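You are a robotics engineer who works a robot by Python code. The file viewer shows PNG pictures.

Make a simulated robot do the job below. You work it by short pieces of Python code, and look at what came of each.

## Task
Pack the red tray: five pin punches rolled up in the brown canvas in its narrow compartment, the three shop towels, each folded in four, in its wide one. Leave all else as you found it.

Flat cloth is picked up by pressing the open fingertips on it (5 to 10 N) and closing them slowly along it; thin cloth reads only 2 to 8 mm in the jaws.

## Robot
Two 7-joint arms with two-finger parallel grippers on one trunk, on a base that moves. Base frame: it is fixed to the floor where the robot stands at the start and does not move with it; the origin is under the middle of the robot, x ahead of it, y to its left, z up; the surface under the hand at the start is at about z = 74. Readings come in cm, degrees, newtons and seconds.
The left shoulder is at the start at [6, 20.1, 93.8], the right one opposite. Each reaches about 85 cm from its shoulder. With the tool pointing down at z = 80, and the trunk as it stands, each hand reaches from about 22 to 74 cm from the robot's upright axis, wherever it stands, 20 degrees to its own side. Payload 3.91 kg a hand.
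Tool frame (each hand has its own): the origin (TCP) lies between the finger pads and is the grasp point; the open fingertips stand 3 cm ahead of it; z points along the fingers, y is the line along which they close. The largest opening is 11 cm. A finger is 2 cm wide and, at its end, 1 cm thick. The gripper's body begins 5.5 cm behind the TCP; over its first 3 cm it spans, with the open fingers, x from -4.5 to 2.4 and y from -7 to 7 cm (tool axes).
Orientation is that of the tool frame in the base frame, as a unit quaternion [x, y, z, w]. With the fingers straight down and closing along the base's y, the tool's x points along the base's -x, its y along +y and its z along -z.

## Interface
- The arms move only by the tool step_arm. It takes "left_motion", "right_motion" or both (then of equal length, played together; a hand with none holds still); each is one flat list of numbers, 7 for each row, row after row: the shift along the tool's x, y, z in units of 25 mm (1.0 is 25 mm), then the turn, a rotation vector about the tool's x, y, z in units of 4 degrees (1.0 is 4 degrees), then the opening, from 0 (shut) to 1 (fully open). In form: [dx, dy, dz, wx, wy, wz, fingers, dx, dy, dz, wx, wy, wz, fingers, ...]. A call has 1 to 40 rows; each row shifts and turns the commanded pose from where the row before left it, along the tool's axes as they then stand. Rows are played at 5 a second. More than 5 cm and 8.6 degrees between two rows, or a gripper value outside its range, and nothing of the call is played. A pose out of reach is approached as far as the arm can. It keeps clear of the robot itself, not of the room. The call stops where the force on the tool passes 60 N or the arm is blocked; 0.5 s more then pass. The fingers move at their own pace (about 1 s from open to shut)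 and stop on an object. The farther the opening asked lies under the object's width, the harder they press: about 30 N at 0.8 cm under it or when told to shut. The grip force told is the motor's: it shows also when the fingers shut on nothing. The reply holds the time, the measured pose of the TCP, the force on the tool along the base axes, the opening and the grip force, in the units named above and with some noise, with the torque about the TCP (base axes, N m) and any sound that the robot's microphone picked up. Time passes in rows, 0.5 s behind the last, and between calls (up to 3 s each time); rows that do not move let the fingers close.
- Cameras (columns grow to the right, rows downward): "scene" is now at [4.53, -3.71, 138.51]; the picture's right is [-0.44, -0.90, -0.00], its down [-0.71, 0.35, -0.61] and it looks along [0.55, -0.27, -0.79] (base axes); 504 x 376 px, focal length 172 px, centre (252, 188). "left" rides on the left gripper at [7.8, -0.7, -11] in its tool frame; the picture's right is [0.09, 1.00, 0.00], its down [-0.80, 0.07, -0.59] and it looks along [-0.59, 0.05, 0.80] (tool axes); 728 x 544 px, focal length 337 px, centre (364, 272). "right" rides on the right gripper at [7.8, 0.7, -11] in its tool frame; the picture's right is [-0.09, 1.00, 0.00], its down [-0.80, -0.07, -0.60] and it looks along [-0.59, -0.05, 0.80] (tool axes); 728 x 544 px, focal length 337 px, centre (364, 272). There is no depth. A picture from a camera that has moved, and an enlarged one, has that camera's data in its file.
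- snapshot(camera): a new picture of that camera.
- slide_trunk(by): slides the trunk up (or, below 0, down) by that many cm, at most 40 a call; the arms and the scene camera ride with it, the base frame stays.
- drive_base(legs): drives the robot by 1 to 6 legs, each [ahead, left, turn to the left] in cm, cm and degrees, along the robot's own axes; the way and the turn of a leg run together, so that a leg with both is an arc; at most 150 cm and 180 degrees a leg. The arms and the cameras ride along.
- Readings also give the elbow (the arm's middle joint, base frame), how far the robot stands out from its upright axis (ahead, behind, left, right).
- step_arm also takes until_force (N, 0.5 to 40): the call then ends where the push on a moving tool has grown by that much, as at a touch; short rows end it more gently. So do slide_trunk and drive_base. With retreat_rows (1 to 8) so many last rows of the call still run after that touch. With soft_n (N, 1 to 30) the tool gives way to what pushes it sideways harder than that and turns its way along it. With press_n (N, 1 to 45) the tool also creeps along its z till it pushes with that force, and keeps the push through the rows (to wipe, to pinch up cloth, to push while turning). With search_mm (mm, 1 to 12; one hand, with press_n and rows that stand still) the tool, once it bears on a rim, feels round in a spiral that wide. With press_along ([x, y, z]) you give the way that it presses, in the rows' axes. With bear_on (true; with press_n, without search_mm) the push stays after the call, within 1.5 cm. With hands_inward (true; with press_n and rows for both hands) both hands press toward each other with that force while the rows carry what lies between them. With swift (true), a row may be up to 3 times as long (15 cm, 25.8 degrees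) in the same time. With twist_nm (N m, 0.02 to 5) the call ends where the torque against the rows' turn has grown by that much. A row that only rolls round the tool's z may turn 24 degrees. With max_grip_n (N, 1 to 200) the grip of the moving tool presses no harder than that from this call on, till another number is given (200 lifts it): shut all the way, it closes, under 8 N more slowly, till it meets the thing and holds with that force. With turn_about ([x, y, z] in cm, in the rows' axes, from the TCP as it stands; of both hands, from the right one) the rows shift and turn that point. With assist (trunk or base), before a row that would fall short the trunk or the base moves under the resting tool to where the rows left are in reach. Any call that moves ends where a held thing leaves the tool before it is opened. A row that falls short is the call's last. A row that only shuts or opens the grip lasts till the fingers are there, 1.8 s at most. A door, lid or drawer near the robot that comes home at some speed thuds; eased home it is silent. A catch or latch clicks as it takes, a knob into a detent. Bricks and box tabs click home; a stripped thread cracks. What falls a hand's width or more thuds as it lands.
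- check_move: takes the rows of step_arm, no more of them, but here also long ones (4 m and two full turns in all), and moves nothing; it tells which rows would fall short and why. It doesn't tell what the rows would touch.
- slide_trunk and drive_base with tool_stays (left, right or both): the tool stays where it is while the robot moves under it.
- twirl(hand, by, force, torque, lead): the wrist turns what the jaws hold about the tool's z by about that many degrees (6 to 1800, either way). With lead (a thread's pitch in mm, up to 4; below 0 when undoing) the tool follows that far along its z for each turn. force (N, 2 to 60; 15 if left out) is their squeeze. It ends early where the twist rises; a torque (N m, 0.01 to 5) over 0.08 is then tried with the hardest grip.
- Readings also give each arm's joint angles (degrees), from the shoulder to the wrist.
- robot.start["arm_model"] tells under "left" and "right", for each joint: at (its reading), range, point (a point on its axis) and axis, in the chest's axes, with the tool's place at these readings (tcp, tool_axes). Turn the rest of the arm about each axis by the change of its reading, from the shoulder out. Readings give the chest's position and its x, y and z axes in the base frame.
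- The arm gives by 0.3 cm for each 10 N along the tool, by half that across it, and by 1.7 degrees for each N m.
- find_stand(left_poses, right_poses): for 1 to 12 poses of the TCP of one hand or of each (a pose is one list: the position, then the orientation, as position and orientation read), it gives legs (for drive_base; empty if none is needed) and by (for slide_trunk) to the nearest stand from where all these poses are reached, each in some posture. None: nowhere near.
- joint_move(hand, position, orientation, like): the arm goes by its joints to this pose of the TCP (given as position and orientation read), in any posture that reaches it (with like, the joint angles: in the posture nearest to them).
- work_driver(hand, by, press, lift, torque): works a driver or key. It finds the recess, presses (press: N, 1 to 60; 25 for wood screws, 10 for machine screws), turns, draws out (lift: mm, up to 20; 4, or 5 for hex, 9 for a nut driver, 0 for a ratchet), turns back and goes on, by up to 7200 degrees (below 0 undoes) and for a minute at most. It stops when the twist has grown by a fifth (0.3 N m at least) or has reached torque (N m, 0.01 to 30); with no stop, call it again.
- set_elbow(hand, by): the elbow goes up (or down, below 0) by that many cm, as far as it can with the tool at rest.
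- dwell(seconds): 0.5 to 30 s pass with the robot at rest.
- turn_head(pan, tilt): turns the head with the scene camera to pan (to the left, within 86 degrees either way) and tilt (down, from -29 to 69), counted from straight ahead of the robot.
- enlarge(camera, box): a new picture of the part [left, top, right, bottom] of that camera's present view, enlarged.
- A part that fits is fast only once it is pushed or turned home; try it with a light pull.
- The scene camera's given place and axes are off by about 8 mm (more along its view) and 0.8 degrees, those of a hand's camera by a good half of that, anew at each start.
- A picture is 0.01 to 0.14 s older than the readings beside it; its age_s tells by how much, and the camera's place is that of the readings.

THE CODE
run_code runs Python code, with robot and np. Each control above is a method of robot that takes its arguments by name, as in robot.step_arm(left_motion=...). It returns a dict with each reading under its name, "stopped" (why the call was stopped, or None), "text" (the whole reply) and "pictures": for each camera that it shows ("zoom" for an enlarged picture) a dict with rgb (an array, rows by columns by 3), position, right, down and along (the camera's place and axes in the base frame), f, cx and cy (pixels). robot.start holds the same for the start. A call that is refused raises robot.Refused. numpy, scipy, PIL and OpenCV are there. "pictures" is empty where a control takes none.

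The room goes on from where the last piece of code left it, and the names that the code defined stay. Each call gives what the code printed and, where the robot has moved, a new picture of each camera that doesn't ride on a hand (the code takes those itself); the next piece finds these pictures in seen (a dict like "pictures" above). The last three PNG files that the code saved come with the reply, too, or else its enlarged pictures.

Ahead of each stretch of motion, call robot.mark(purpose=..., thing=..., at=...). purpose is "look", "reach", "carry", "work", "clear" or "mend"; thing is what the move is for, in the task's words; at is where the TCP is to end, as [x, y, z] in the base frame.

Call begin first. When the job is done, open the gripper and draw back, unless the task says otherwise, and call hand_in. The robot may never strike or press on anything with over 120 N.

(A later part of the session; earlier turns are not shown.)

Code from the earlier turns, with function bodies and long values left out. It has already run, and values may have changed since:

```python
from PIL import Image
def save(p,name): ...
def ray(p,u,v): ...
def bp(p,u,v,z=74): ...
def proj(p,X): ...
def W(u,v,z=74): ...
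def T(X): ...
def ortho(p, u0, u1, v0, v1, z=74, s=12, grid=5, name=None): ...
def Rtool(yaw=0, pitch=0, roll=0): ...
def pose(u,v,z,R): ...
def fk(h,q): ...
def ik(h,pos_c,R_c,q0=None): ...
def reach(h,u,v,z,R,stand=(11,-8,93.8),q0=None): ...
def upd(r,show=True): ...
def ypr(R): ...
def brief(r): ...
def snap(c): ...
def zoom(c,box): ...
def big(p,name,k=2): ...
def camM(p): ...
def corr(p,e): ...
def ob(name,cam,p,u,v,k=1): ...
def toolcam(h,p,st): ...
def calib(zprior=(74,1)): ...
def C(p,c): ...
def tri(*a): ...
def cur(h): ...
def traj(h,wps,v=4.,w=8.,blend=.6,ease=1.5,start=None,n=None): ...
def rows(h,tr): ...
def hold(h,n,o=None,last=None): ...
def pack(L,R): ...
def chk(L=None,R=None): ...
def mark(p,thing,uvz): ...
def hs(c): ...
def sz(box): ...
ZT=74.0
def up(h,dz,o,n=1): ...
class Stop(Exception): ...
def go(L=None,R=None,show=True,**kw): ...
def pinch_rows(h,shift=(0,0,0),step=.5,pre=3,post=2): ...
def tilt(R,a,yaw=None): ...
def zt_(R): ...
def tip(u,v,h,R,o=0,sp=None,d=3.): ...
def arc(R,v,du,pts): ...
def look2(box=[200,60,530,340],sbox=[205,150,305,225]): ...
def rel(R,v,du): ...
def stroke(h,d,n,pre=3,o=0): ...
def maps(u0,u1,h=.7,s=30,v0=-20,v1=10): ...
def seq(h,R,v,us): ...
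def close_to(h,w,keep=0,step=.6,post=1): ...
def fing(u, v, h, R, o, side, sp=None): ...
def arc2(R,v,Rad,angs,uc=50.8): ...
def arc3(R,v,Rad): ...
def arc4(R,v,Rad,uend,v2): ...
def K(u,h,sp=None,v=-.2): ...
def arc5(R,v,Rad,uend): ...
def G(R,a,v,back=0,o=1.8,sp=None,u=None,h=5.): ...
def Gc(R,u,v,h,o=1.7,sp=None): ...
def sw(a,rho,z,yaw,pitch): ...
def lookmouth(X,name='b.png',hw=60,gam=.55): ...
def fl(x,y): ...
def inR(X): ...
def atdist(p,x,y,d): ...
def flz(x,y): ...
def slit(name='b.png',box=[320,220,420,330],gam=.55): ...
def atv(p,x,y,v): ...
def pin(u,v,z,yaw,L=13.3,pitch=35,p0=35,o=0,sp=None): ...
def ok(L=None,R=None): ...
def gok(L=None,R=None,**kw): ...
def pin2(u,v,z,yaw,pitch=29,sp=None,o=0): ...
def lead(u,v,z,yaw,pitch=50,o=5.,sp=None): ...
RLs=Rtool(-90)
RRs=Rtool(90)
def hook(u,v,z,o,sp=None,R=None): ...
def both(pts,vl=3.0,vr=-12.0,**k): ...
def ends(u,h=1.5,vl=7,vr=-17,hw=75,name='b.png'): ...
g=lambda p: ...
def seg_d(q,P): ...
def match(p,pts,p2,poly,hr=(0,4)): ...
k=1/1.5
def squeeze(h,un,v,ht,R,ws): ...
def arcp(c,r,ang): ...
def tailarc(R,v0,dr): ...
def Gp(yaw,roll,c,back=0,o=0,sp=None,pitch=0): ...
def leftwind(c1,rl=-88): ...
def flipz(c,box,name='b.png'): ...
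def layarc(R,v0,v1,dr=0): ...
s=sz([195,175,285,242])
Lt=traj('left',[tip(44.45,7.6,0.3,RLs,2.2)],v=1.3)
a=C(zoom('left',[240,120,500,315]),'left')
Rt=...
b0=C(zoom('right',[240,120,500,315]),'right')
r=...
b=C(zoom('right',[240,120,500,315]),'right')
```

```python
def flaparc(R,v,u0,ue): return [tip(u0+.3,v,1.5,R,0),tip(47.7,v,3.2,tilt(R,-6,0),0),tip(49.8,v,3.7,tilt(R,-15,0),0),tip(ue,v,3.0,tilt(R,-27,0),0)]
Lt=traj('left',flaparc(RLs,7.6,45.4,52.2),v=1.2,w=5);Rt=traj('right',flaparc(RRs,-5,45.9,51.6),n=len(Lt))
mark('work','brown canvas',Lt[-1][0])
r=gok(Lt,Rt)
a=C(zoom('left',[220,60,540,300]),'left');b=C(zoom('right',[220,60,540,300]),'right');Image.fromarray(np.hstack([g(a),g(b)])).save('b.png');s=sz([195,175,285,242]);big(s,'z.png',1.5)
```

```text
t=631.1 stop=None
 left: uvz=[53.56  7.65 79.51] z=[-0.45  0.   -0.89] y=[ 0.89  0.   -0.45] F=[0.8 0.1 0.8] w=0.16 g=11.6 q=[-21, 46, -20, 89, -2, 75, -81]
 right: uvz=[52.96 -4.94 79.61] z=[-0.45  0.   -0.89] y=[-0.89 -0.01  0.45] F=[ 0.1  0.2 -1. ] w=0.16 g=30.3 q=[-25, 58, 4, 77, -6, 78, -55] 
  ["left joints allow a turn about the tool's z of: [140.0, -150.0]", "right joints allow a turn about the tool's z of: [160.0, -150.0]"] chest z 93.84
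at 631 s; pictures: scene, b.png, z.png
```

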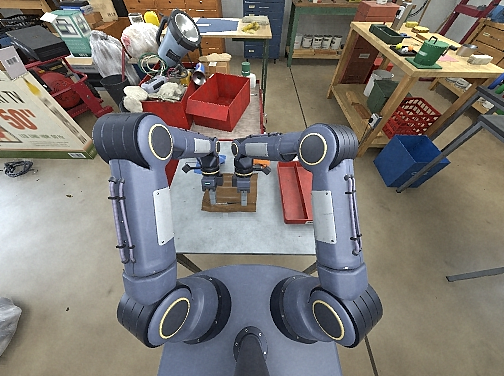

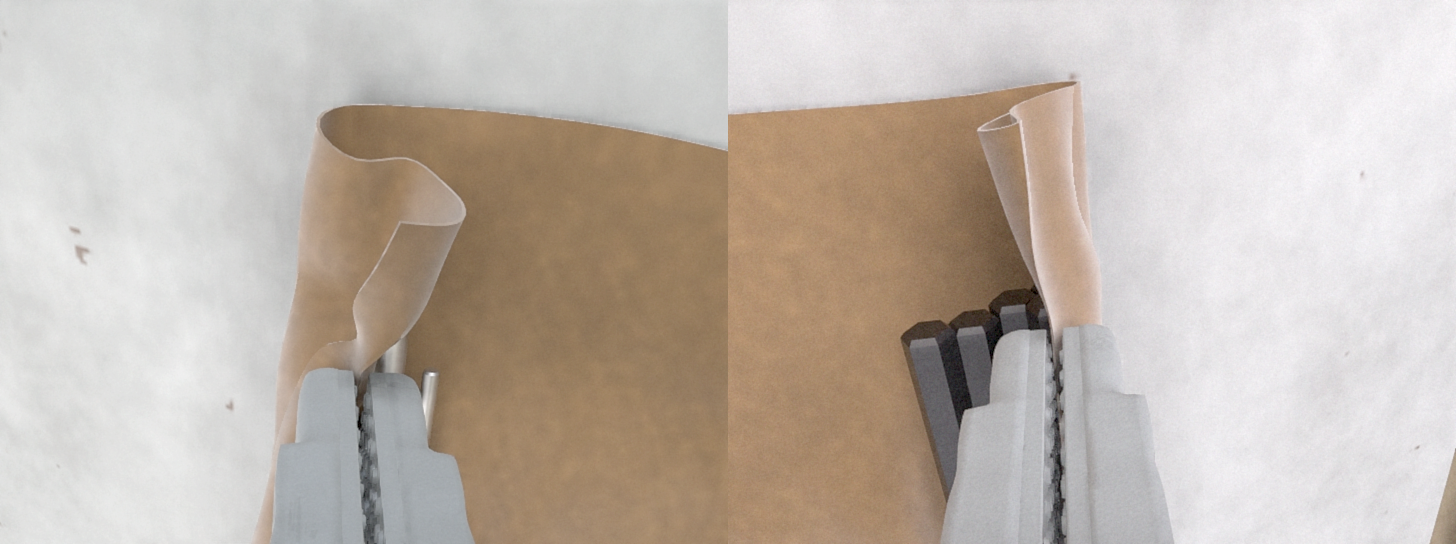

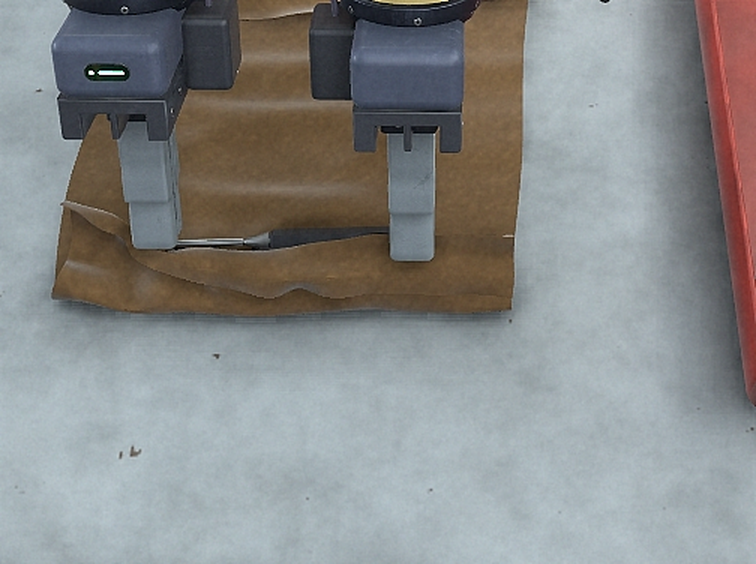

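```python
RL3=tilt(RLs,-27,0);RR3=tilt(RRs,-27,0)
Lt=traj('left',[tip(52.9,7.6,2.5,RL3,0)],v=.5,ease=0);Rt=traj('right',[tip(52.2,-5,2.9,RR3,0)],n=len(Lt),ease=0)
Lt+=[tip(52.9,7.6,2.7,RL3,1.0),tip(52.8,7.6,3.1,RL3,1.8),tip(52.8,7.6,3.5,RL3,2.0)]
Rt+=[tip(52.2,-5,3.1,RR3,1.0),tip(52.2,-5,3.5,RR3,1.8),tip(52.2,-5,3.9,RR3,2.0)]
Lt+=traj('left',[tip(53,7.6,6.2,tilt(RLs,-15,0),2.0)],v=1.2,start=Lt[-1]);Rt+=traj('right',[tip(52.5,-5,6.4,tilt(RRs,-15,0),2.0)],n=len(Lt)-len(Rt),start=Rt[-1])
mark('clear','brown canvas',Lt[-1][0])
r=gok(Lt,Rt)
a=C(zoom('left',[200,80,540,335]),'left');b=C(zoom('right',[200,80,540,335]),'right');Image.fromarray(np.hstack([g(a),g(b)])).save('b.png');s=sz([205,185,270,234]);big(s,'z.png',1.5)
```

```text
t=633.6 stop=None
 left: uvz=[53.83  7.59 83.04] z=[-0.26  0.   -0.96] y=[ 0.96  0.   -0.26] F=[0.7 0.1 1.2] w=2.0 g=0.1 q=[-25, 37, -20, 96, -6, 67, -78]
 right: uvz=[53.33 -5.03 83.27] z=[-0.26 -0.01 -0.96] y=[-0.96 -0.    0.26] F=[ 0.7  0.5 -1. ] w=2.0 g=0.0 q=[-29, 49, 2, 84, -11, 71, -51] 
  ["left joints allow a turn about the tool's z of: [140.0, -160.0]", "right joints allow a turn about the tool's z of: [160.0, -150.0]"] chest z 93.83
at 634 s; pictures: scene, b.png, z.png
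```

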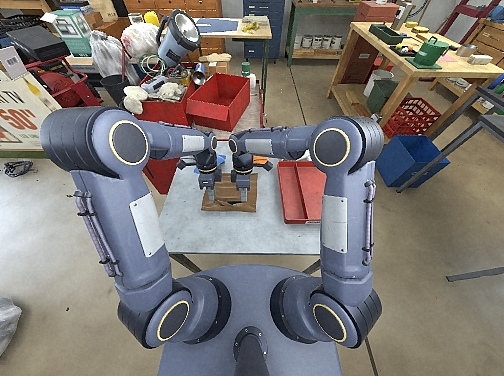

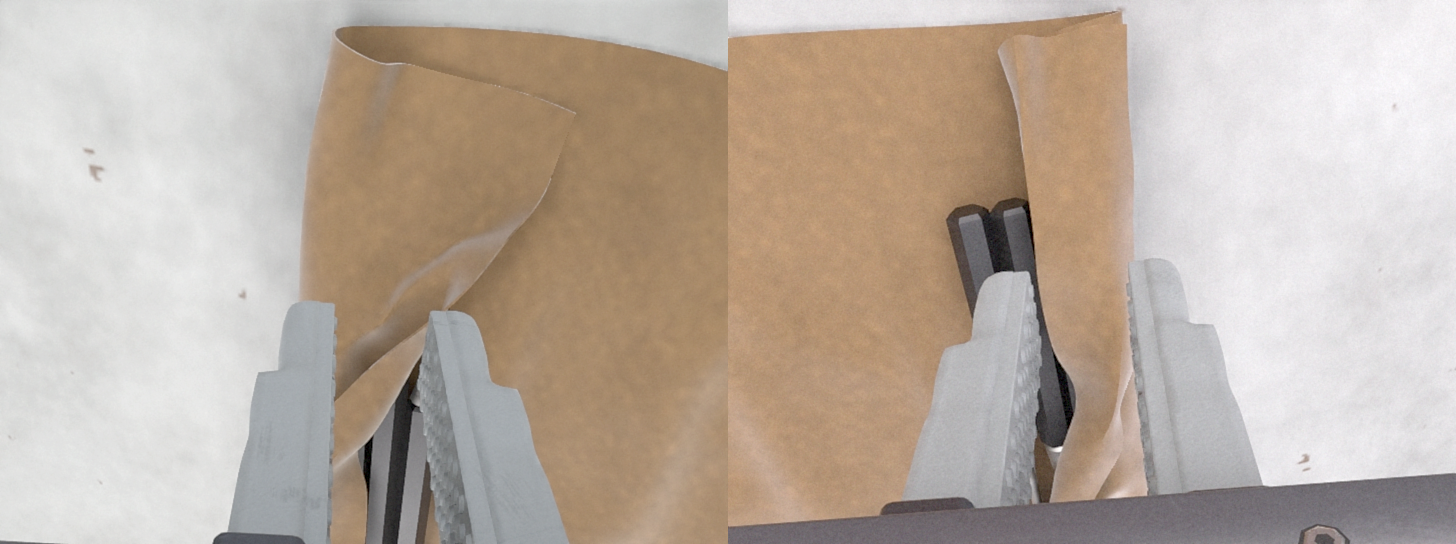

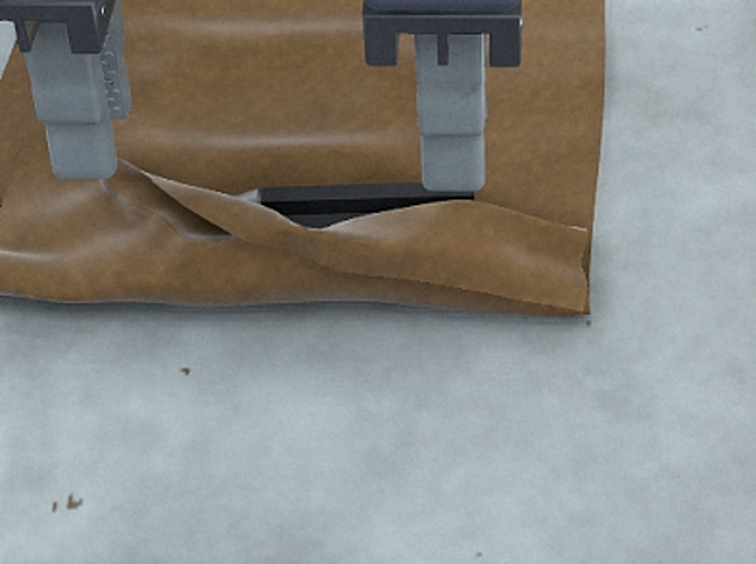

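```python
SE=np.array([(115,158),(150,175),(190,205),(235,236),(280,250),(330,268),(450,287),(588,312)])/1.5
print('edge');match(a,[(552,180),(520,218),(470,285),(425,325),(380,362),(338,400)],s,SE,hr=(0,5))
SF=np.array([(150,175),(240,200),(280,215),(318,229),(400,207),(470,200),(586,230)])/1.5
print('fold');match(b,[(272,50),(295,150),(308,260),(325,350),(345,400),(325,480)],s,SF,hr=(0,5))
print('edgeR');match(b,[(398,30),(403,150),(405,250),(400,380),(385,440)],s,SE,hr=(0,5))
```

```text
edge
(552, 180) [56.27  9.84 74.  ] 25.8
(520, 218) [55.67  8.67 74.  ] 9.1
(470, 285) [54.74  7.04 75.4 ] 0.0
(425, 325) [53.65  5.35 75.1 ] 0.0
(380, 362) [52.46  3.82 75.24] 0.0
(338, 400) [51.41  2.62 76.06] 0.0
fold
(272, 50) [52.65 -9.36 74.94] 0.0
(295, 150) [52.61 -7.23 76.06] 0.0
(308, 260) [52.76 -4.47 76.54] 0.1
(325, 350) [52.5  -1.1  75.72] 0.0
(345, 400) [52.14  0.69 76.02] 0.0
(325, 480) [53.19  3.63 76.16] 0.1
edgeR
(398, 30) [49.34 -9.34 74.8 ] 0.0
(403, 150) [49.57 -6.53 75.4 ] 0.0
(405, 250) [49.82 -3.86 75.86] 0.1
(400, 380) [50.38  0.19 76.36] 0.0
(385, 440) [51.07  2.29 76.5 ] 0.2
at 634 s; pictures: none, as the robot has not moved
```

```python
mark('work','brown canvas',(54.6,-2.6,78.6))
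Rt=traj('right',[tip(50.5,-2.6,4.0,RRs,0),tip(50.5,-2.6,2.85,RRs,0,.6)],v=1.5,w=6)
Lt=traj('left',[tip(62,10.5,6,RLs,2.8)],n=len(Rt))
r=gok(Lt,Rt,show=False)
r=go(None,traj('right',[tip(50.5,-2.6,2.0,RRs,0)],v=.15,ease=0),until_force=2,show=False)
h0=cur('right')[0][2]-3-ZT;print('touch at',h0)
Rt=traj('right',[tip(52.2,-2.6,h0,RRs,0),tip(53.2,-2.6,h0-.55,RRs,0),tip(54.6,-2.6,h0-.85,RRs,0)],v=.35,ease=1,blend=.5)
r=gok(None,Rt,press_n=2.5)
a=hs('left');b=C(zoom('right',[200,80,540,335]),'right');Image.fromarray(np.hstack([g(a),g(b)])).save('b.png');s=sz([205,180,270,229]);big(s,'z.png',1.5)
```

```text
t=638.1 stop=stopped in row 7 (right hand): the force on the tool changed by as much as was asked; the commanded pose now lies on the row's line, as far along as the tool got
 left: uvz=[61.94 10.49 83.04] z=[ 0.01 -0.   -1.  ] y=[ 1.   -0.    0.01] F=[0.4 0.2 1. ] w=2.88 g=0.0 q=[-22, 38, -22, 90, -8, 55, -82]
 right: uvz=[50.52 -2.54 79.38] z=[-0.  0. -1.] y=[-1.  0.  0.] F=[ 0.4  0.5 -0.8] w=0.0 g=23.3 q=[-39, 47, -2, 99, -19, 48, -38] 
  ["right joints allow a turn about the tool's z of: [270.0, -160.0]", "stopped in row 7 (right hand): the force on the tool changed by as much as was asked; the commanded pose now lies on the row's line, as far along as the tool got"] chest z 93.88
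touch at 2.3799999999999955
t=641.2 stop=None
 left: uvz=[61.95 10.49 83.05] z=[ 0.01 -0.   -1.  ] y=[1.   0.   0.01] F=[ 0.7 -0.   1.2] w=2.88 g=0.2 q=[-22, 38, -22, 90, -8, 55, -82]
 right: uvz=[54.6  -2.58 79.25] z=[ 0.  0. -1.] y=[-1.  0. -0.] F=[0.4 1.3 1.7] w=0.0 g=23.1 q=[-36, 51, -2, 91, -19, 51, -42] 
  ["right joints allow a turn about the tool's z of: [270.0, -150.0]"] chest z 93.88
at 641 s; pictures: scene, b.png, z.png
```

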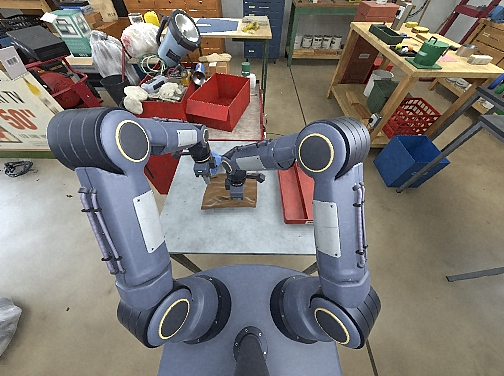

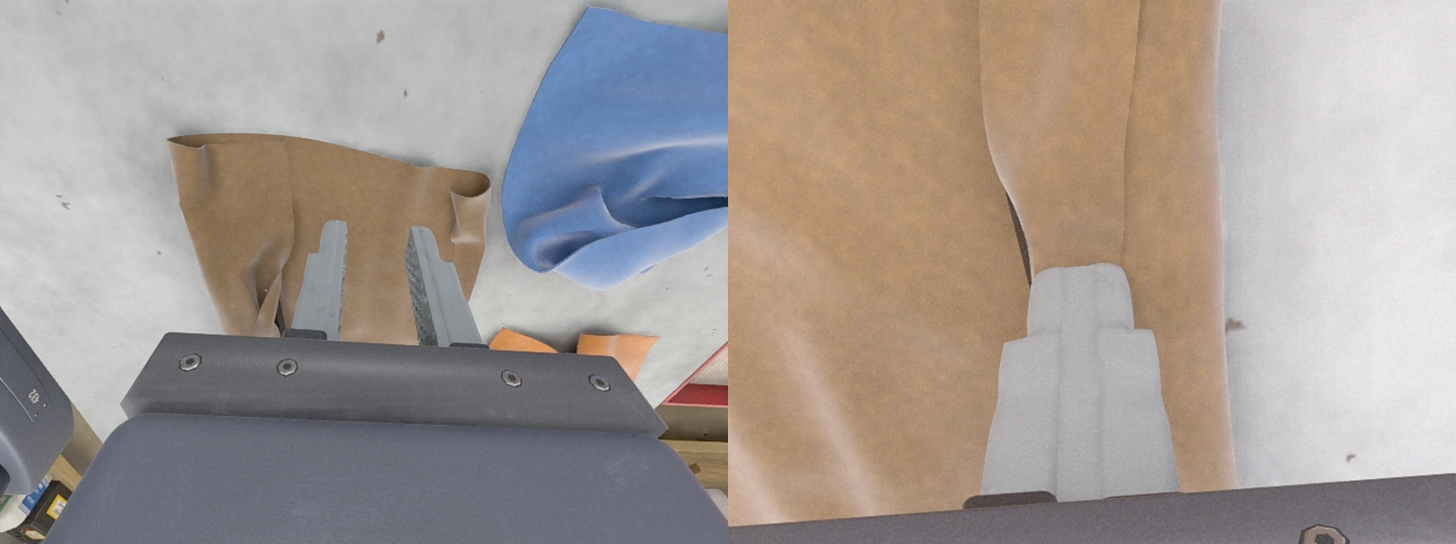

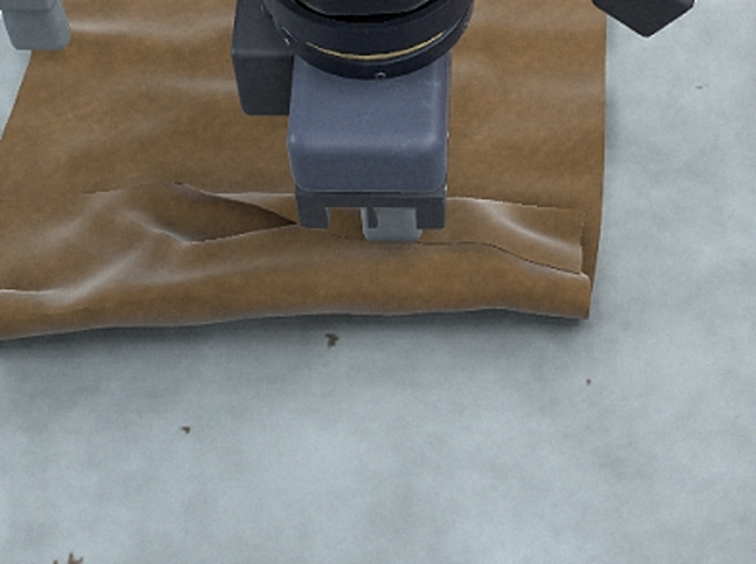

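```python
mark('reach','brown canvas',(68,-5.5,81))
Rt=traj('right',[tip(54.7,-2.6,4.2,RRs,0,1.2),tip(61,-7,6,RRs,2.8)],v=3)
r=gok(None,Rt)
a=hs('left');b=hs('right');Image.fromarray(np.hstack([g(a),g(b)])).save('b.png');s=sz([195,165,285,232]);big(s,'z.png',1.5)
A_=ortho(a,48,76,0,16,z=ZT+.5,s=26,grid=2);B_=ortho(b,48,76,-14,2,z=ZT+.5,s=26,grid=2);Image.fromarray(np.hstack([A_,B_])).save('a.png')
```

```text
t=643.0 stop=None
 left: uvz=[61.92 10.47 83.06] z=[ 0.01 -0.   -1.  ] y=[ 1.   -0.    0.01] F=[0.4 0.1 1.1] w=2.88 g=0.1 q=[-22, 38, -22, 90, -8, 55, -82]
 right: uvz=[61.03 -7.1  82.96] z=[ 0.  0. -1.] y=[-1.   -0.01 -0.  ] F=[ 0.2  0.7 -0.8] w=2.84 g=0.0 q=[-28, 49, -1, 81, -19, 61, -52] 
  ["right joints allow a turn about the tool's z of: [270.0, -140.0]"] chest z 93.89
at 643 s; pictures: scene, b.png, z.png, a.png
```

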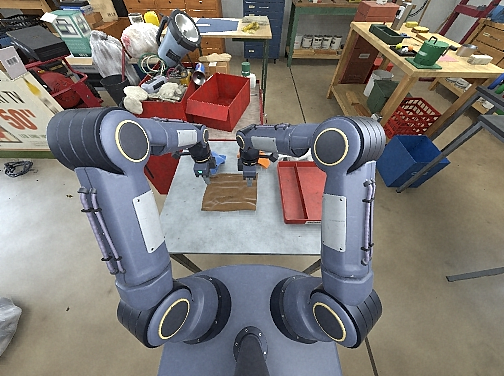

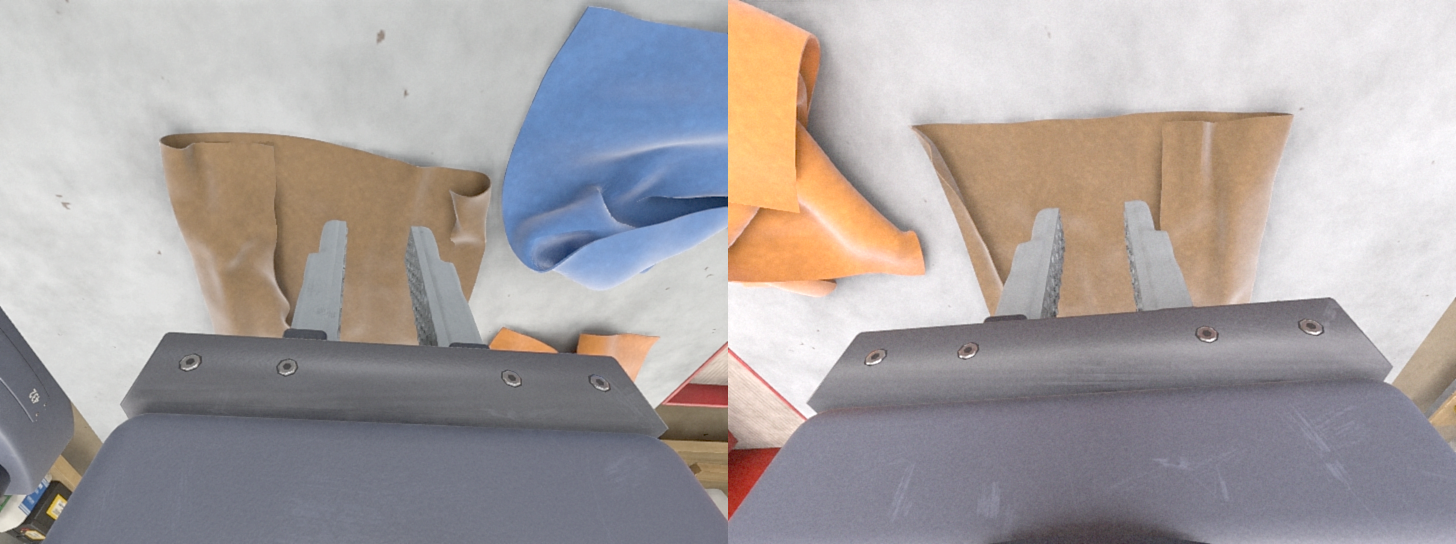

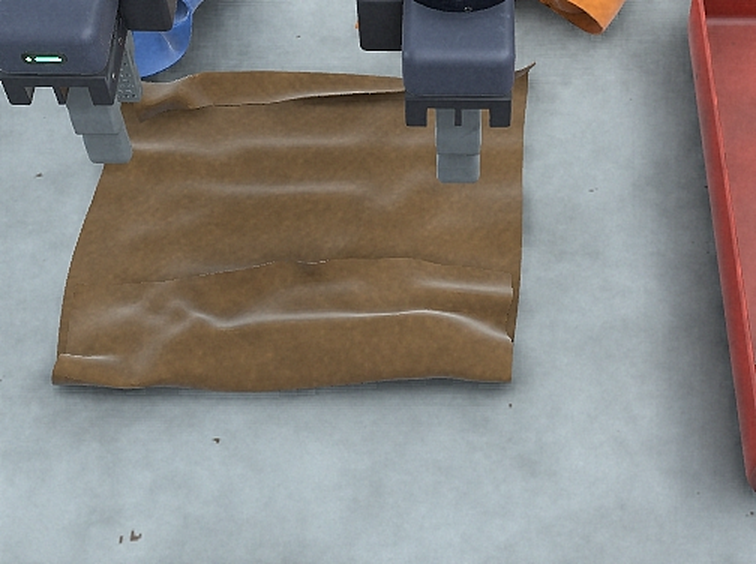

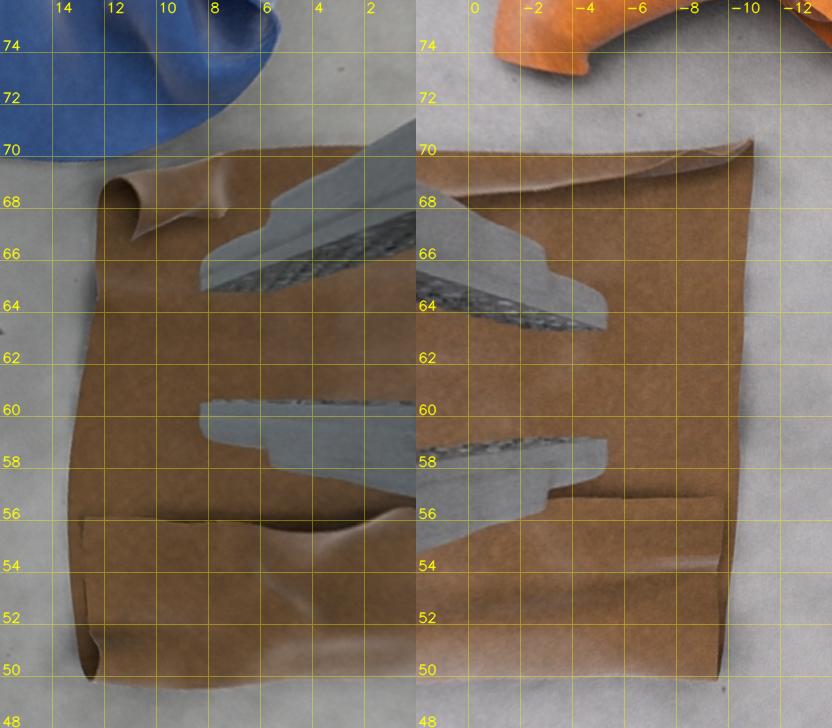

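```python
mark('reach','brown canvas',(69,6.5,77.3))
Lt=traj('left',[tip(68.7,6.7,3.4,RLs,3.4),tip(68.8,6.5,0.32,RLs,3.4,1.1)],v=3);Rt=traj('right',[tip(69.2,-5.5,3.4,RRs,2.8),tip(69.25,-5.3,0.32,RRs,2.8,1.1)],n=len(Lt))
r=gok(Lt,Rt,show=False)
a0=C(zoom('left',[240,120,500,315]),'left');b0=C(zoom('right',[240,120,500,315]),'right')
Lt=[tip(70.3-w/2-(.3*(1-w/3.4)),6.5,.32,RLs,w) for w in(2.9,2.3,1.7,1.1,.5,0,0,0)]
Rt=[tip(70.45-w/2-(.45*(1-w/2.8)),-5.3,.32,RRs,w) for w in(2.4,1.9,1.4,1.0,.5,0,0,0)]
mark('work','brown canvas',(70,6.5,77.3))
r=gok(Lt,Rt,max_grip_n=200)
a=C(zoom('left',[240,120,500,315]),'left');b=C(zoom('right',[240,120,500,315]),'right')
Image.fromarray(np.vstack([np.hstack([g(a0),g(b0)]),np.hstack([g(a),g(b)])])).resize((1092,816)).save('b.png')
```

```text
t=646.6 stop=None
 left: uvz=[70.03  6.49 77.54] z=[ 0. -0. -1.] y=[ 1. -0.  0.] F=[-0.6 -0.1  5.7] w=0.52 g=3.4 q=[-18, 56, -18, 69, -5, 58, -81]
 right: uvz=[70.   -5.33 77.35] z=[-0. -0. -1.] y=[-1.  0.  0.] F=[ 0.3  0.6 -1.1] w=0.16 g=5.5 q=[-24, 68, -1, 55, -19, 67, -58] 
  ["left joints allow a turn about the tool's z of: [110.0, -150.0]", "right joints allow a turn about the tool's z of: [150.0, -130.0]"] chest z 93.89
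at 647 s; pictures: scene, b.png
```

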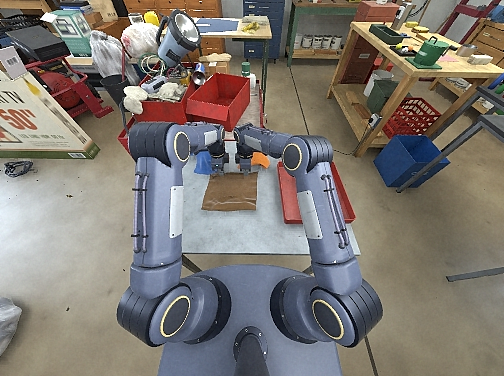

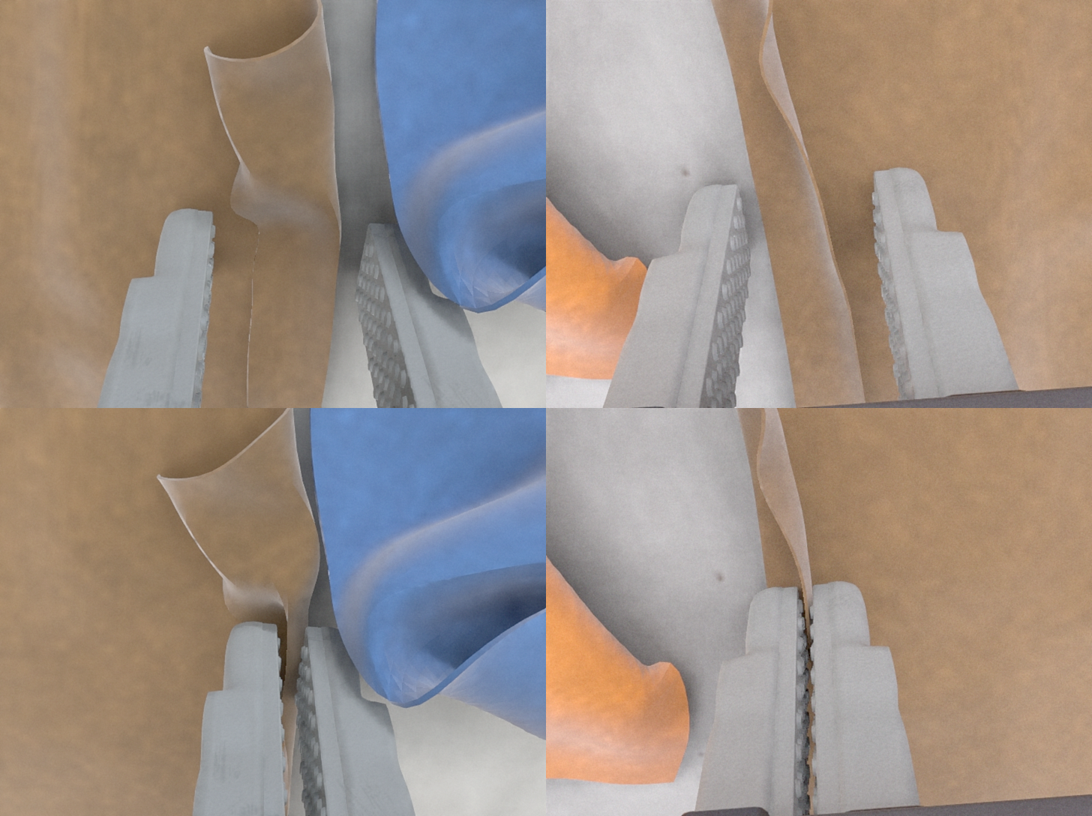

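```python
r=go([tip(70.0,6.5,.85,RLs,0)]*3,[tip(70,-5.3,.45,RRs,0)]*3,max_grip_n=200)
a=C(zoom('left',[240,120,500,315]),'left');b=C(zoom('right',[240,120,500,315]),'right');Image.fromarray(np.hstack([g(a),g(b)])).save('a.png')
assert .08<r['left_gripper_width']<.45
def tailarc(R,v0,dr):
    o=[]
    for c,r_,an,dv,a_ in[((55.3,.3),14.5,10,0,0),((55.3,.3),14.3,35,.1,0),((55.3,.3),14.2,62,.3,0),((55.3,.3),14.1,86,.5,0),((54.8,1.8),12.6,108,.7,-2),((54.8,1.8),12.6,130,.8,-5)]:
        u,h=arcp(c,r_+dr,an);o.append(tip(u,v0+dv,h,tilt(R,a_,0),0))
    return o
Lt=traj('left',tailarc(RLs,6.5,0),v=2.6);Rt=traj('right',tailarc(RRs,-5.3,0),n=len(Lt))
mark('work','brown canvas',Lt[-1][0])
r=gok(Lt,Rt)
P=ends(53,h=1.5,vl=12,vr=-9,hw=90);s=sz([195,170,285,237]);big(s,'z.png',1.5)
```

```text
t=647.6 stop=None
 left: uvz=[70.05  6.49 77.7 ] z=[-0.  0. -1.] y=[ 1. -0. -0.] F=[ 1.  -0.3  3. ] w=0.2 g=30.0 q=[-18, 56, -19, 69, -6, 59, -80]
 right: uvz=[69.97 -5.28 77.48] z=[ 0. -0. -1.] y=[-1.   -0.01 -0.  ] F=[ 0.2  0.7 -1.2] w=0.16 g=5.1 q=[-24, 67, -1, 55, -19, 66, -58] 
  ["left joints allow a turn about the tool's z of: [110.0, -150.0]", "right joints allow a turn about the tool's z of: [150.0, -130.0]"] chest z 93.89
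t=650.8 stop=None
 left: uvz=[46.93  7.23 88.5 ] z=[-0.09 -0.   -1.  ] y=[ 1.    0.   -0.09] F=[ 0.7 -0.7  0.3] w=0.2 g=30.0 q=[-36, 17, -22, 114, -13, 61, -67]
 right: uvz=[47.   -4.43 88.42] z=[-0.09  0.   -1.  ] y=[-1.    0.    0.09] F=[ 0.3  0.5 -1. ] w=0.16 g=5.5 q=[-38, 35, 3, 99, -15, 64, -39] 
  ["left joints allow a turn about the tool's z of: [110.0, -150.0]", "right joints allow a turn about the tool's z of: [150.0, -160.0]"] chest z 93.93
at 651 s; pictures: scene, a.png, b.png, z.png
```

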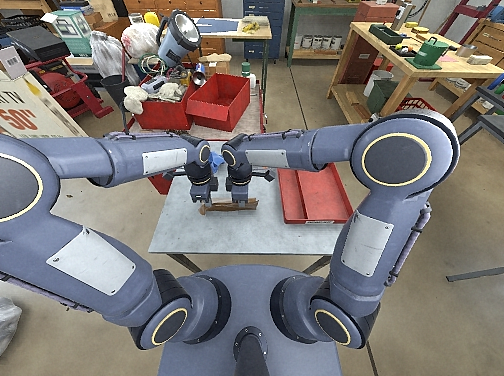

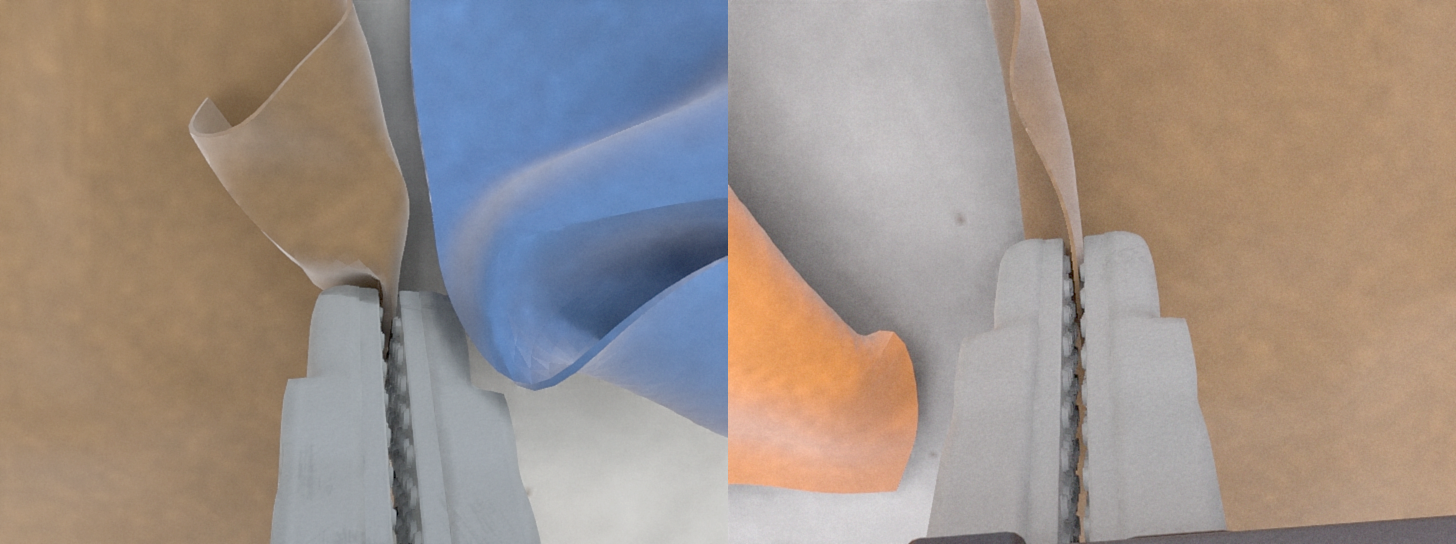

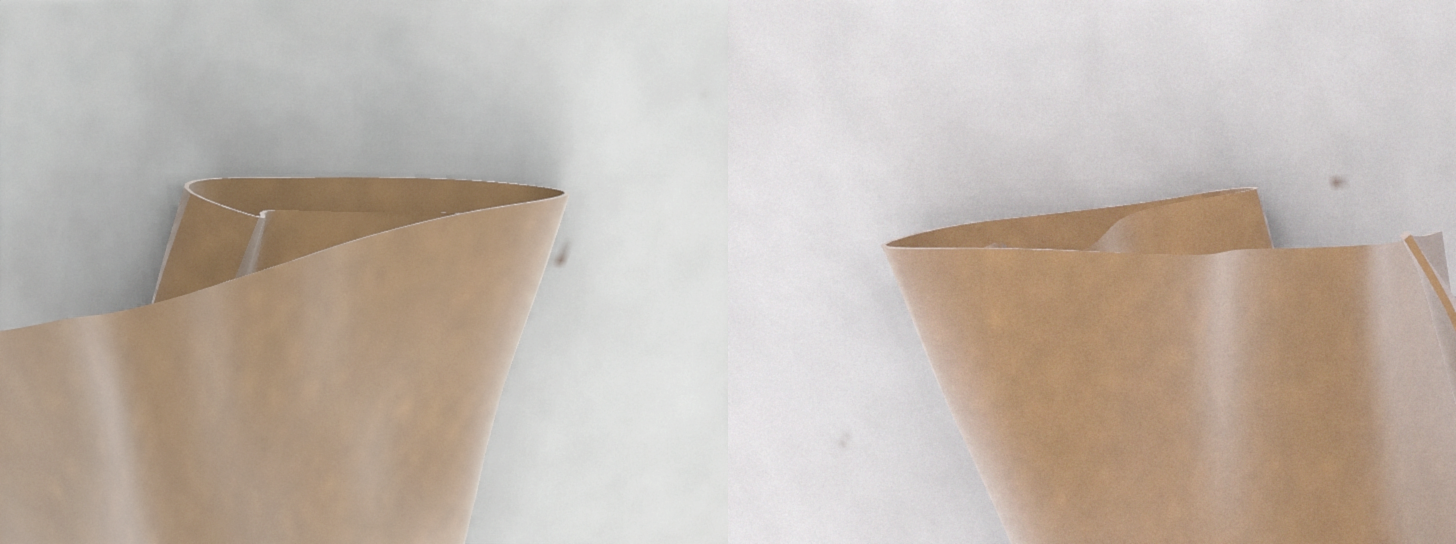

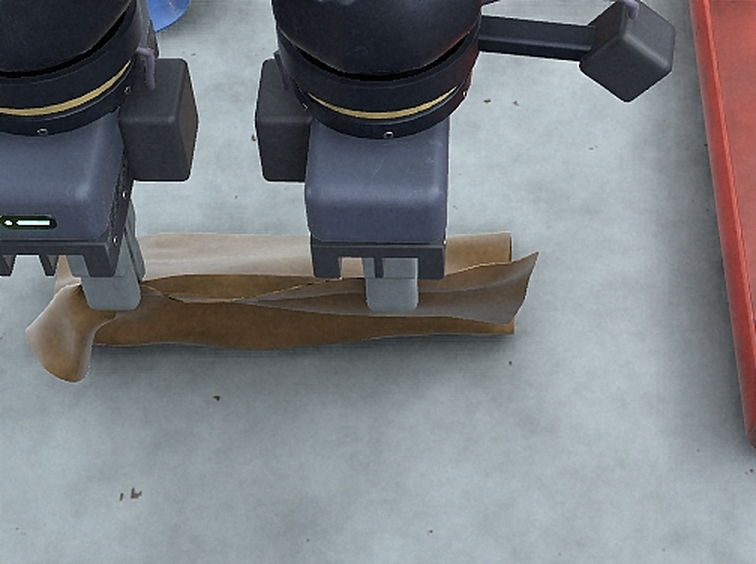

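```python
for h in (.7,1.4): print(h,'L far',T(bp(P[0],566,194,ZT+h)).round(2),T(bp(P[0],467,540,ZT+h)).round(2),'L near',T(bp(P[0],186,187,ZT+h)).round(2),'R far',T(bp(P[1],157,246,ZT+h)).round(2),T(bp(P[1],282,540,ZT+h)).round(2),'R near',T(bp(P[1],529,188,ZT+h)).round(2))
Lt=traj('left',[tip(43.8,7.3,10.0,tilt(RLs,-8,0),0),tip(41.2,7.3,7.4,tilt(RLs,-12,0),0)],v=1.4)
Rt=traj('right',[tip(44.0,-4.5,10.0,tilt(RRs,-8,0),0),tip(41.6,-4.5,7.4,tilt(RRs,-12,0),0)],n=len(Lt))
mark('work','brown canvas',Lt[-1][0])
r=gok(Lt,Rt)
P=ends(52.5,h=1.5,vl=10,vr=-7,hw=100);s=sz([195,170,285,237]);big(s,'z.png',1.5)
```

```text
0.7 L far [55.91 13.29 74.7 ] [56.29  7.77 74.7 ] L near [50.03 12.81 74.7 ] R far [56.25 -9.68 74.7 ] [55.95 -4.99 74.7 ] R near [50.35 -9.8  74.7 ]
1.4 L far [55.65 13.35 75.4 ] [56.02  7.99 75.4 ] L near [49.93 12.89 75.4 ] R far [56.   -9.75 75.4 ] [55.7  -5.18 75.4 ] R near [50.26 -9.86 75.4 ]
t=652.9 stop=None
 left: uvz=[41.87  7.3  84.32] z=[-0.21 -0.   -0.98] y=[ 0.98 -0.   -0.21] F=[1.  0.3 0.8] w=0.2 g=29.5 q=[-36, 20, -23, 122, -10, 57, -68]
 right: uvz=[42.19 -4.49 84.34] z=[-0.21 -0.   -0.98] y=[-0.98 -0.    0.21] F=[ 0.4  0.7 -1. ] w=0.16 g=5.7 q=[-38, 37, 4, 106, -10, 60, -39] 
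  ["left joints allow a turn about the tool's z of: [110.0, -150.0]", "right joints allow a turn about the tool's z of: [150.0, -160.0]"] chest z 93.91
at 653 s; pictures: scene, b.png, z.png
```

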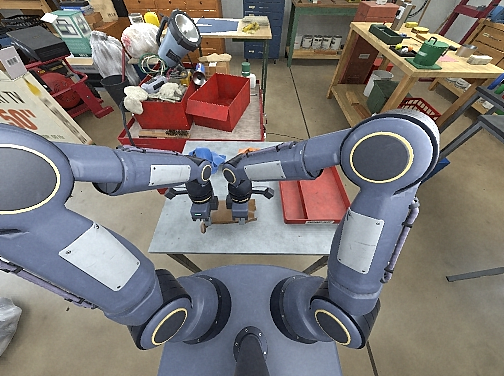

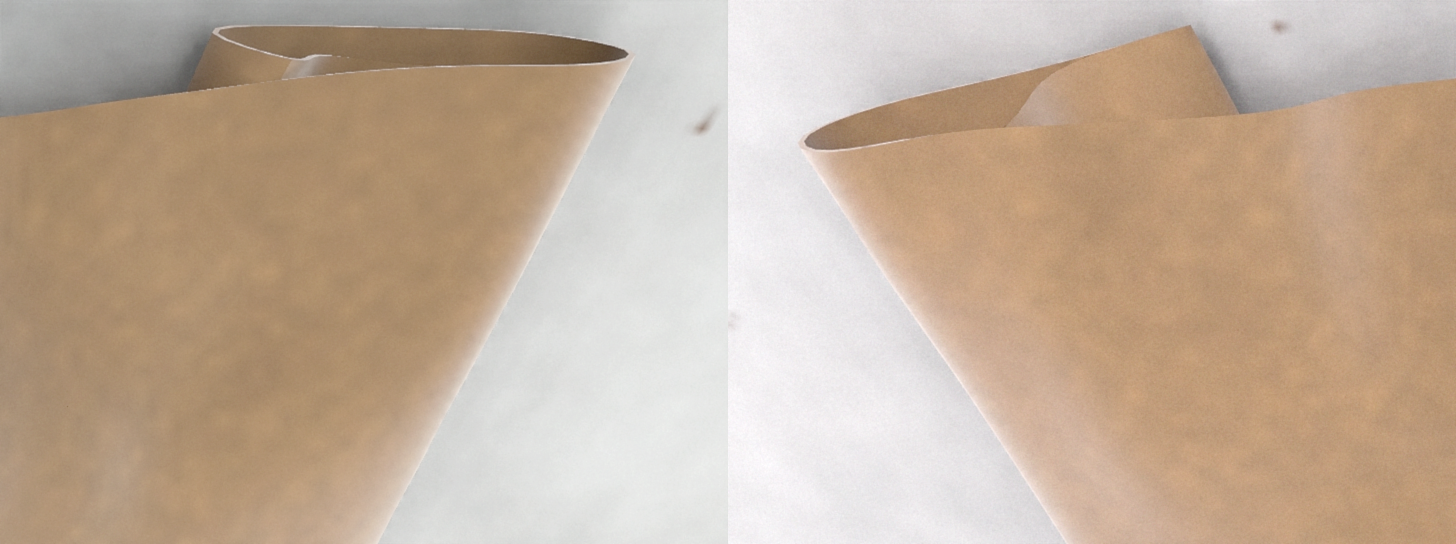

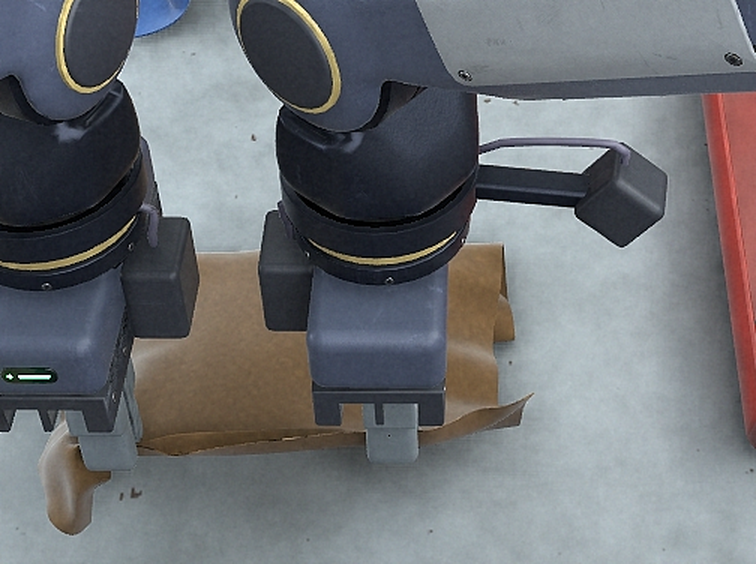

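```python
for h in (.7,1.4): print(h,'L far',T(bp(P[0],634,56,ZT+h)).round(2),T(bp(P[0],378,540,ZT+h)).round(2),'L near',T(bp(P[0],214,30,ZT+h)).round(2),'R far',T(bp(P[1],72,145,ZT+h)).round(2),T(bp(P[1],340,540,ZT+h)).round(2),'R near',T(bp(P[1],463,26,ZT+h)).round(2))
```

```text
0.7 L far [54.68 13.13 74.7 ] [55.17  5.38 74.7 ] L near [49.36 12.8  74.7 ] R far [55.62 -9.11 74.7 ] [55.23 -2.63 74.7 ] R near [50.08 -9.88 74.7 ]
1.4 L far [54.28 13.22 75.4 ] [54.76  5.73 75.4 ] L near [49.15 12.89 75.4 ] R far [55.22 -9.21 75.4 ] [54.85 -2.94 75.4 ] R near [49.87 -9.95 75.4 ]
at 653 s; pictures: none, as the robot has not moved
```

```python
Lt=traj('left',[tip(40.6,7.3,2.4,tilt(RLs,-12,0),0)],v=1.6)
Rt=traj('right',[tip(40.8,-4.5,2.2,tilt(RRs,-12,0),0)],n=len(Lt))
Lt+=hold('left',3,2.8,Lt[-1]);Rt+=hold('right',3,2.8,Rt[-1])
r=gok(Lt,Rt,show=False)
mark('reach','canvas roll',(52.2,.4,77.3))
Lt=traj('left',[tip(40.4,7.3,6,tilt(RLs,-12,0),3.0,2),tip(52.2,2.5,6,RLs,7)],v=3.5)
Rt=traj('right',[tip(40.6,-4.5,6,tilt(RRs,-12,0),3.0,2),tip(51.5,-16,7,Rtool(90,25),5)],n=len(Lt))
r=gok(Lt,Rt)
a=hs('left');b=hs('right');Image.fromarray(np.hstack([g(a),g(b)])).save('b.png');s=sz([195,175,285,242]);big(s,'z.png',1.5)
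q=proj(b,W(52.2,-7,75.2));flipz('right',[q[0]-90,q[1]-67,q[0]+90,q[1]+68],'a.png')
```

```text
t=657.9 stop=None
 left: uvz=[52.15  2.52 83.03] z=[ 0. -0. -1.] y=[1. 0. 0.] F=[0.6 0.3 0.5] w=7.04 g=0.1 q=[-37, 32, -22, 109, -10, 47, -65]
 right: uvz=[ 51.47 -17.38  83.7 ] z=[ 0.    0.42 -0.91] y=[-1.  0. -0.] F=[ 0.4  0.7 -1.2] w=5.08 g=0.0 q=[0, 25, 10, 114, 1, 40, -82] 
  ["left joints allow a turn about the tool's z of: [150.0, -300.0]", "right joints allow a turn about the tool's z of: [310.0, -150.0]"] chest z 93.9
at 658 s; pictures: scene, b.png, z.png, a.png
```

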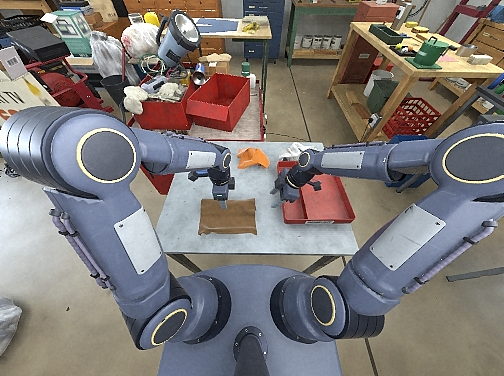

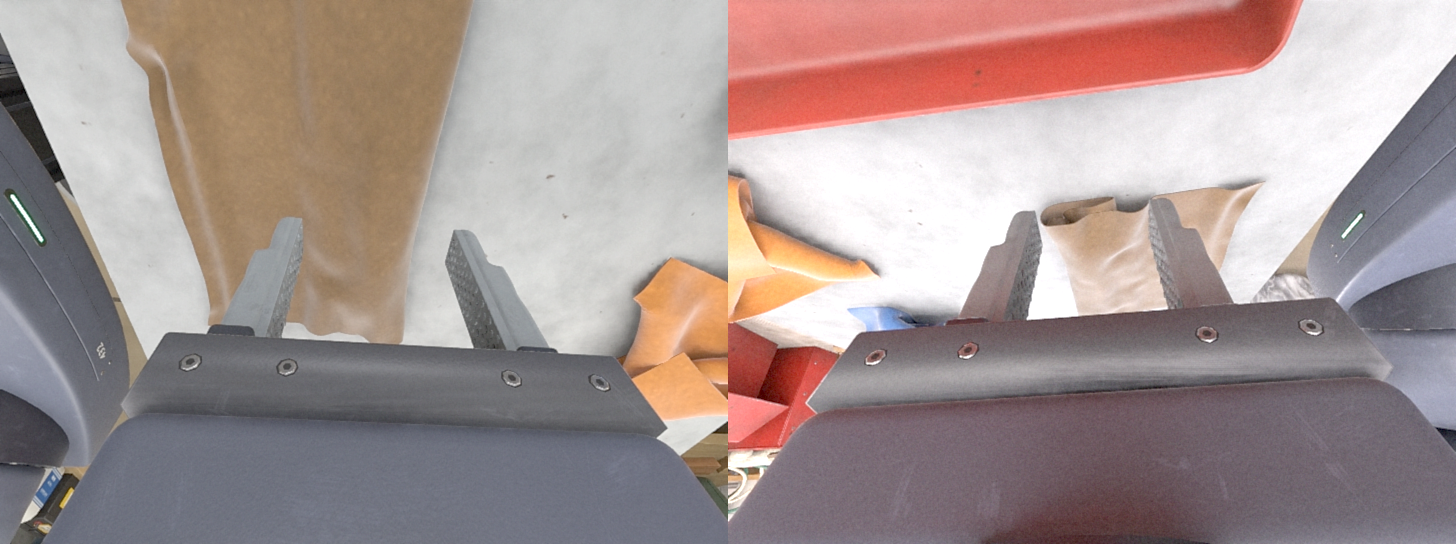

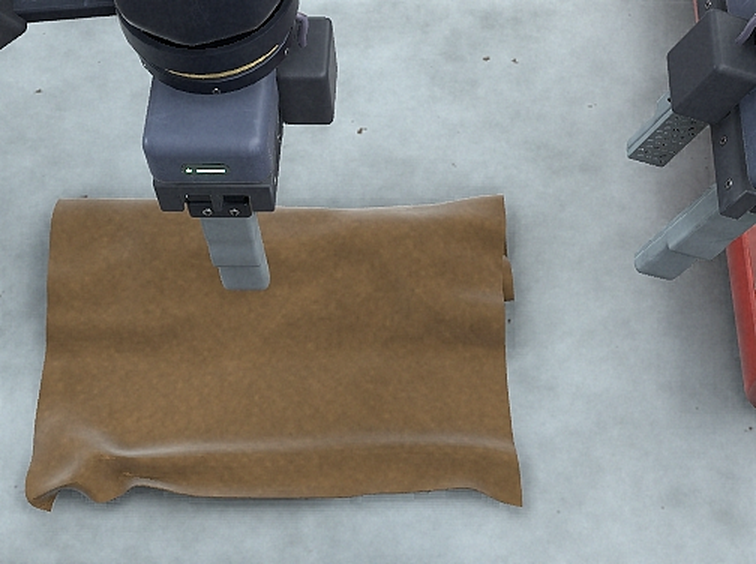

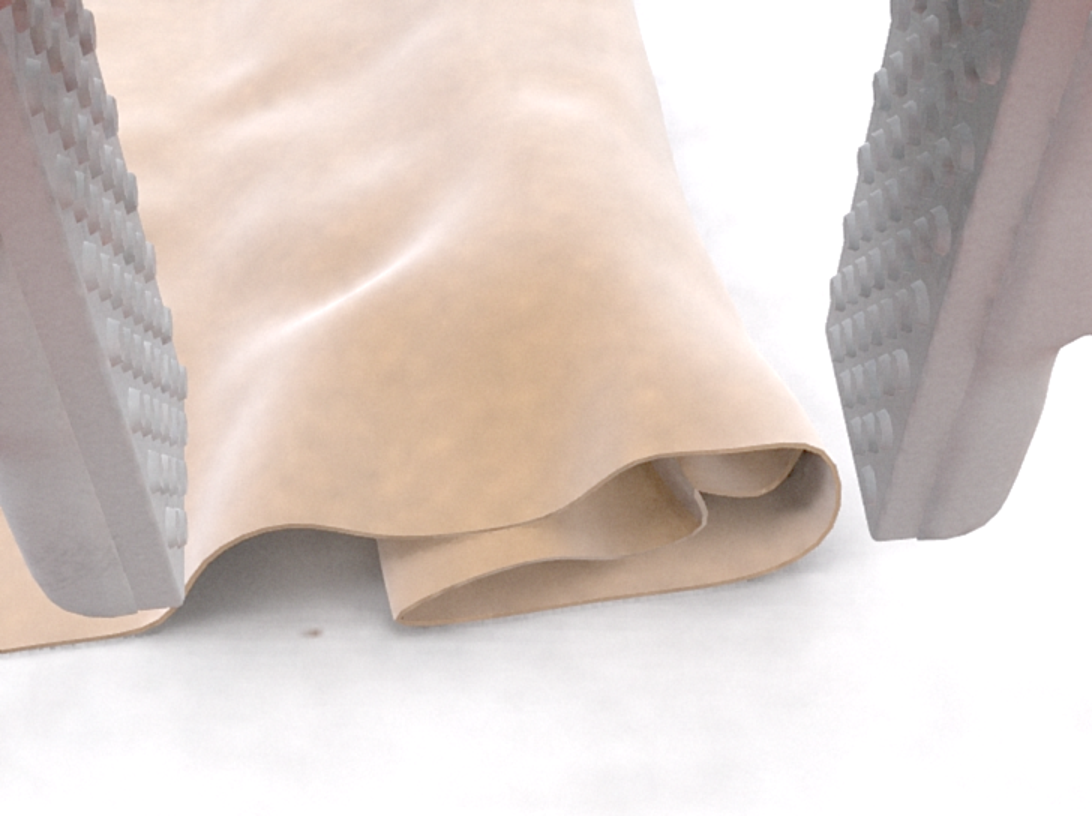

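```python
print(T(bp(s,300*k,208*k,ZT+1.4)).round(2))
r=gok(traj('left',[tip(52.35,.4,3.2,RLs,7),tip(52.35,.4,0.25,RLs,7,1)],v=2.2),None,until_force=8,show=False);print(cur('left')[0],r['stopped'])
mark('work','canvas roll',(52.35,.4,77.3))
p,R=cur('left')
r=go([(p,R,w) for w in(6.3,5.7,5.1,4.5,3.9,3.3,2.7,2,0,0,0)],None,max_grip_n=35)
a=hs('left');b=hs('right');Image.fromarray(np.hstack([g(a),g(b)])).save('b.png');s=sz([195,175,285,242]);big(s,'z.png',1.5)
```

```text
[54.84  1.03 75.4 ]
[52.33873456  0.38995458 77.28      ] None
t=665.3 stop=None
 left: uvz=[52.35  0.38 77.37] z=[ 0.01  0.   -1.  ] y=[1.   0.   0.01] F=[ 1.1 -0.7  5.4] w=2.36 g=30.0 q=[-36, 41, -20, 110, -10, 38, -63]
 right: uvz=[ 51.46 -17.39  83.7 ] z=[ 0.    0.42 -0.91] y=[-1.  0. -0.] F=[ 0.2  0.7 -1. ] w=5.08 g=0.0 q=[0, 25, 10, 114, 1, 40, -82] 
  ["left joints allow a turn about the tool's z of: [150.0, -300.0]"] chest z 93.91
at 665 s; pictures: scene, b.png, z.png
```

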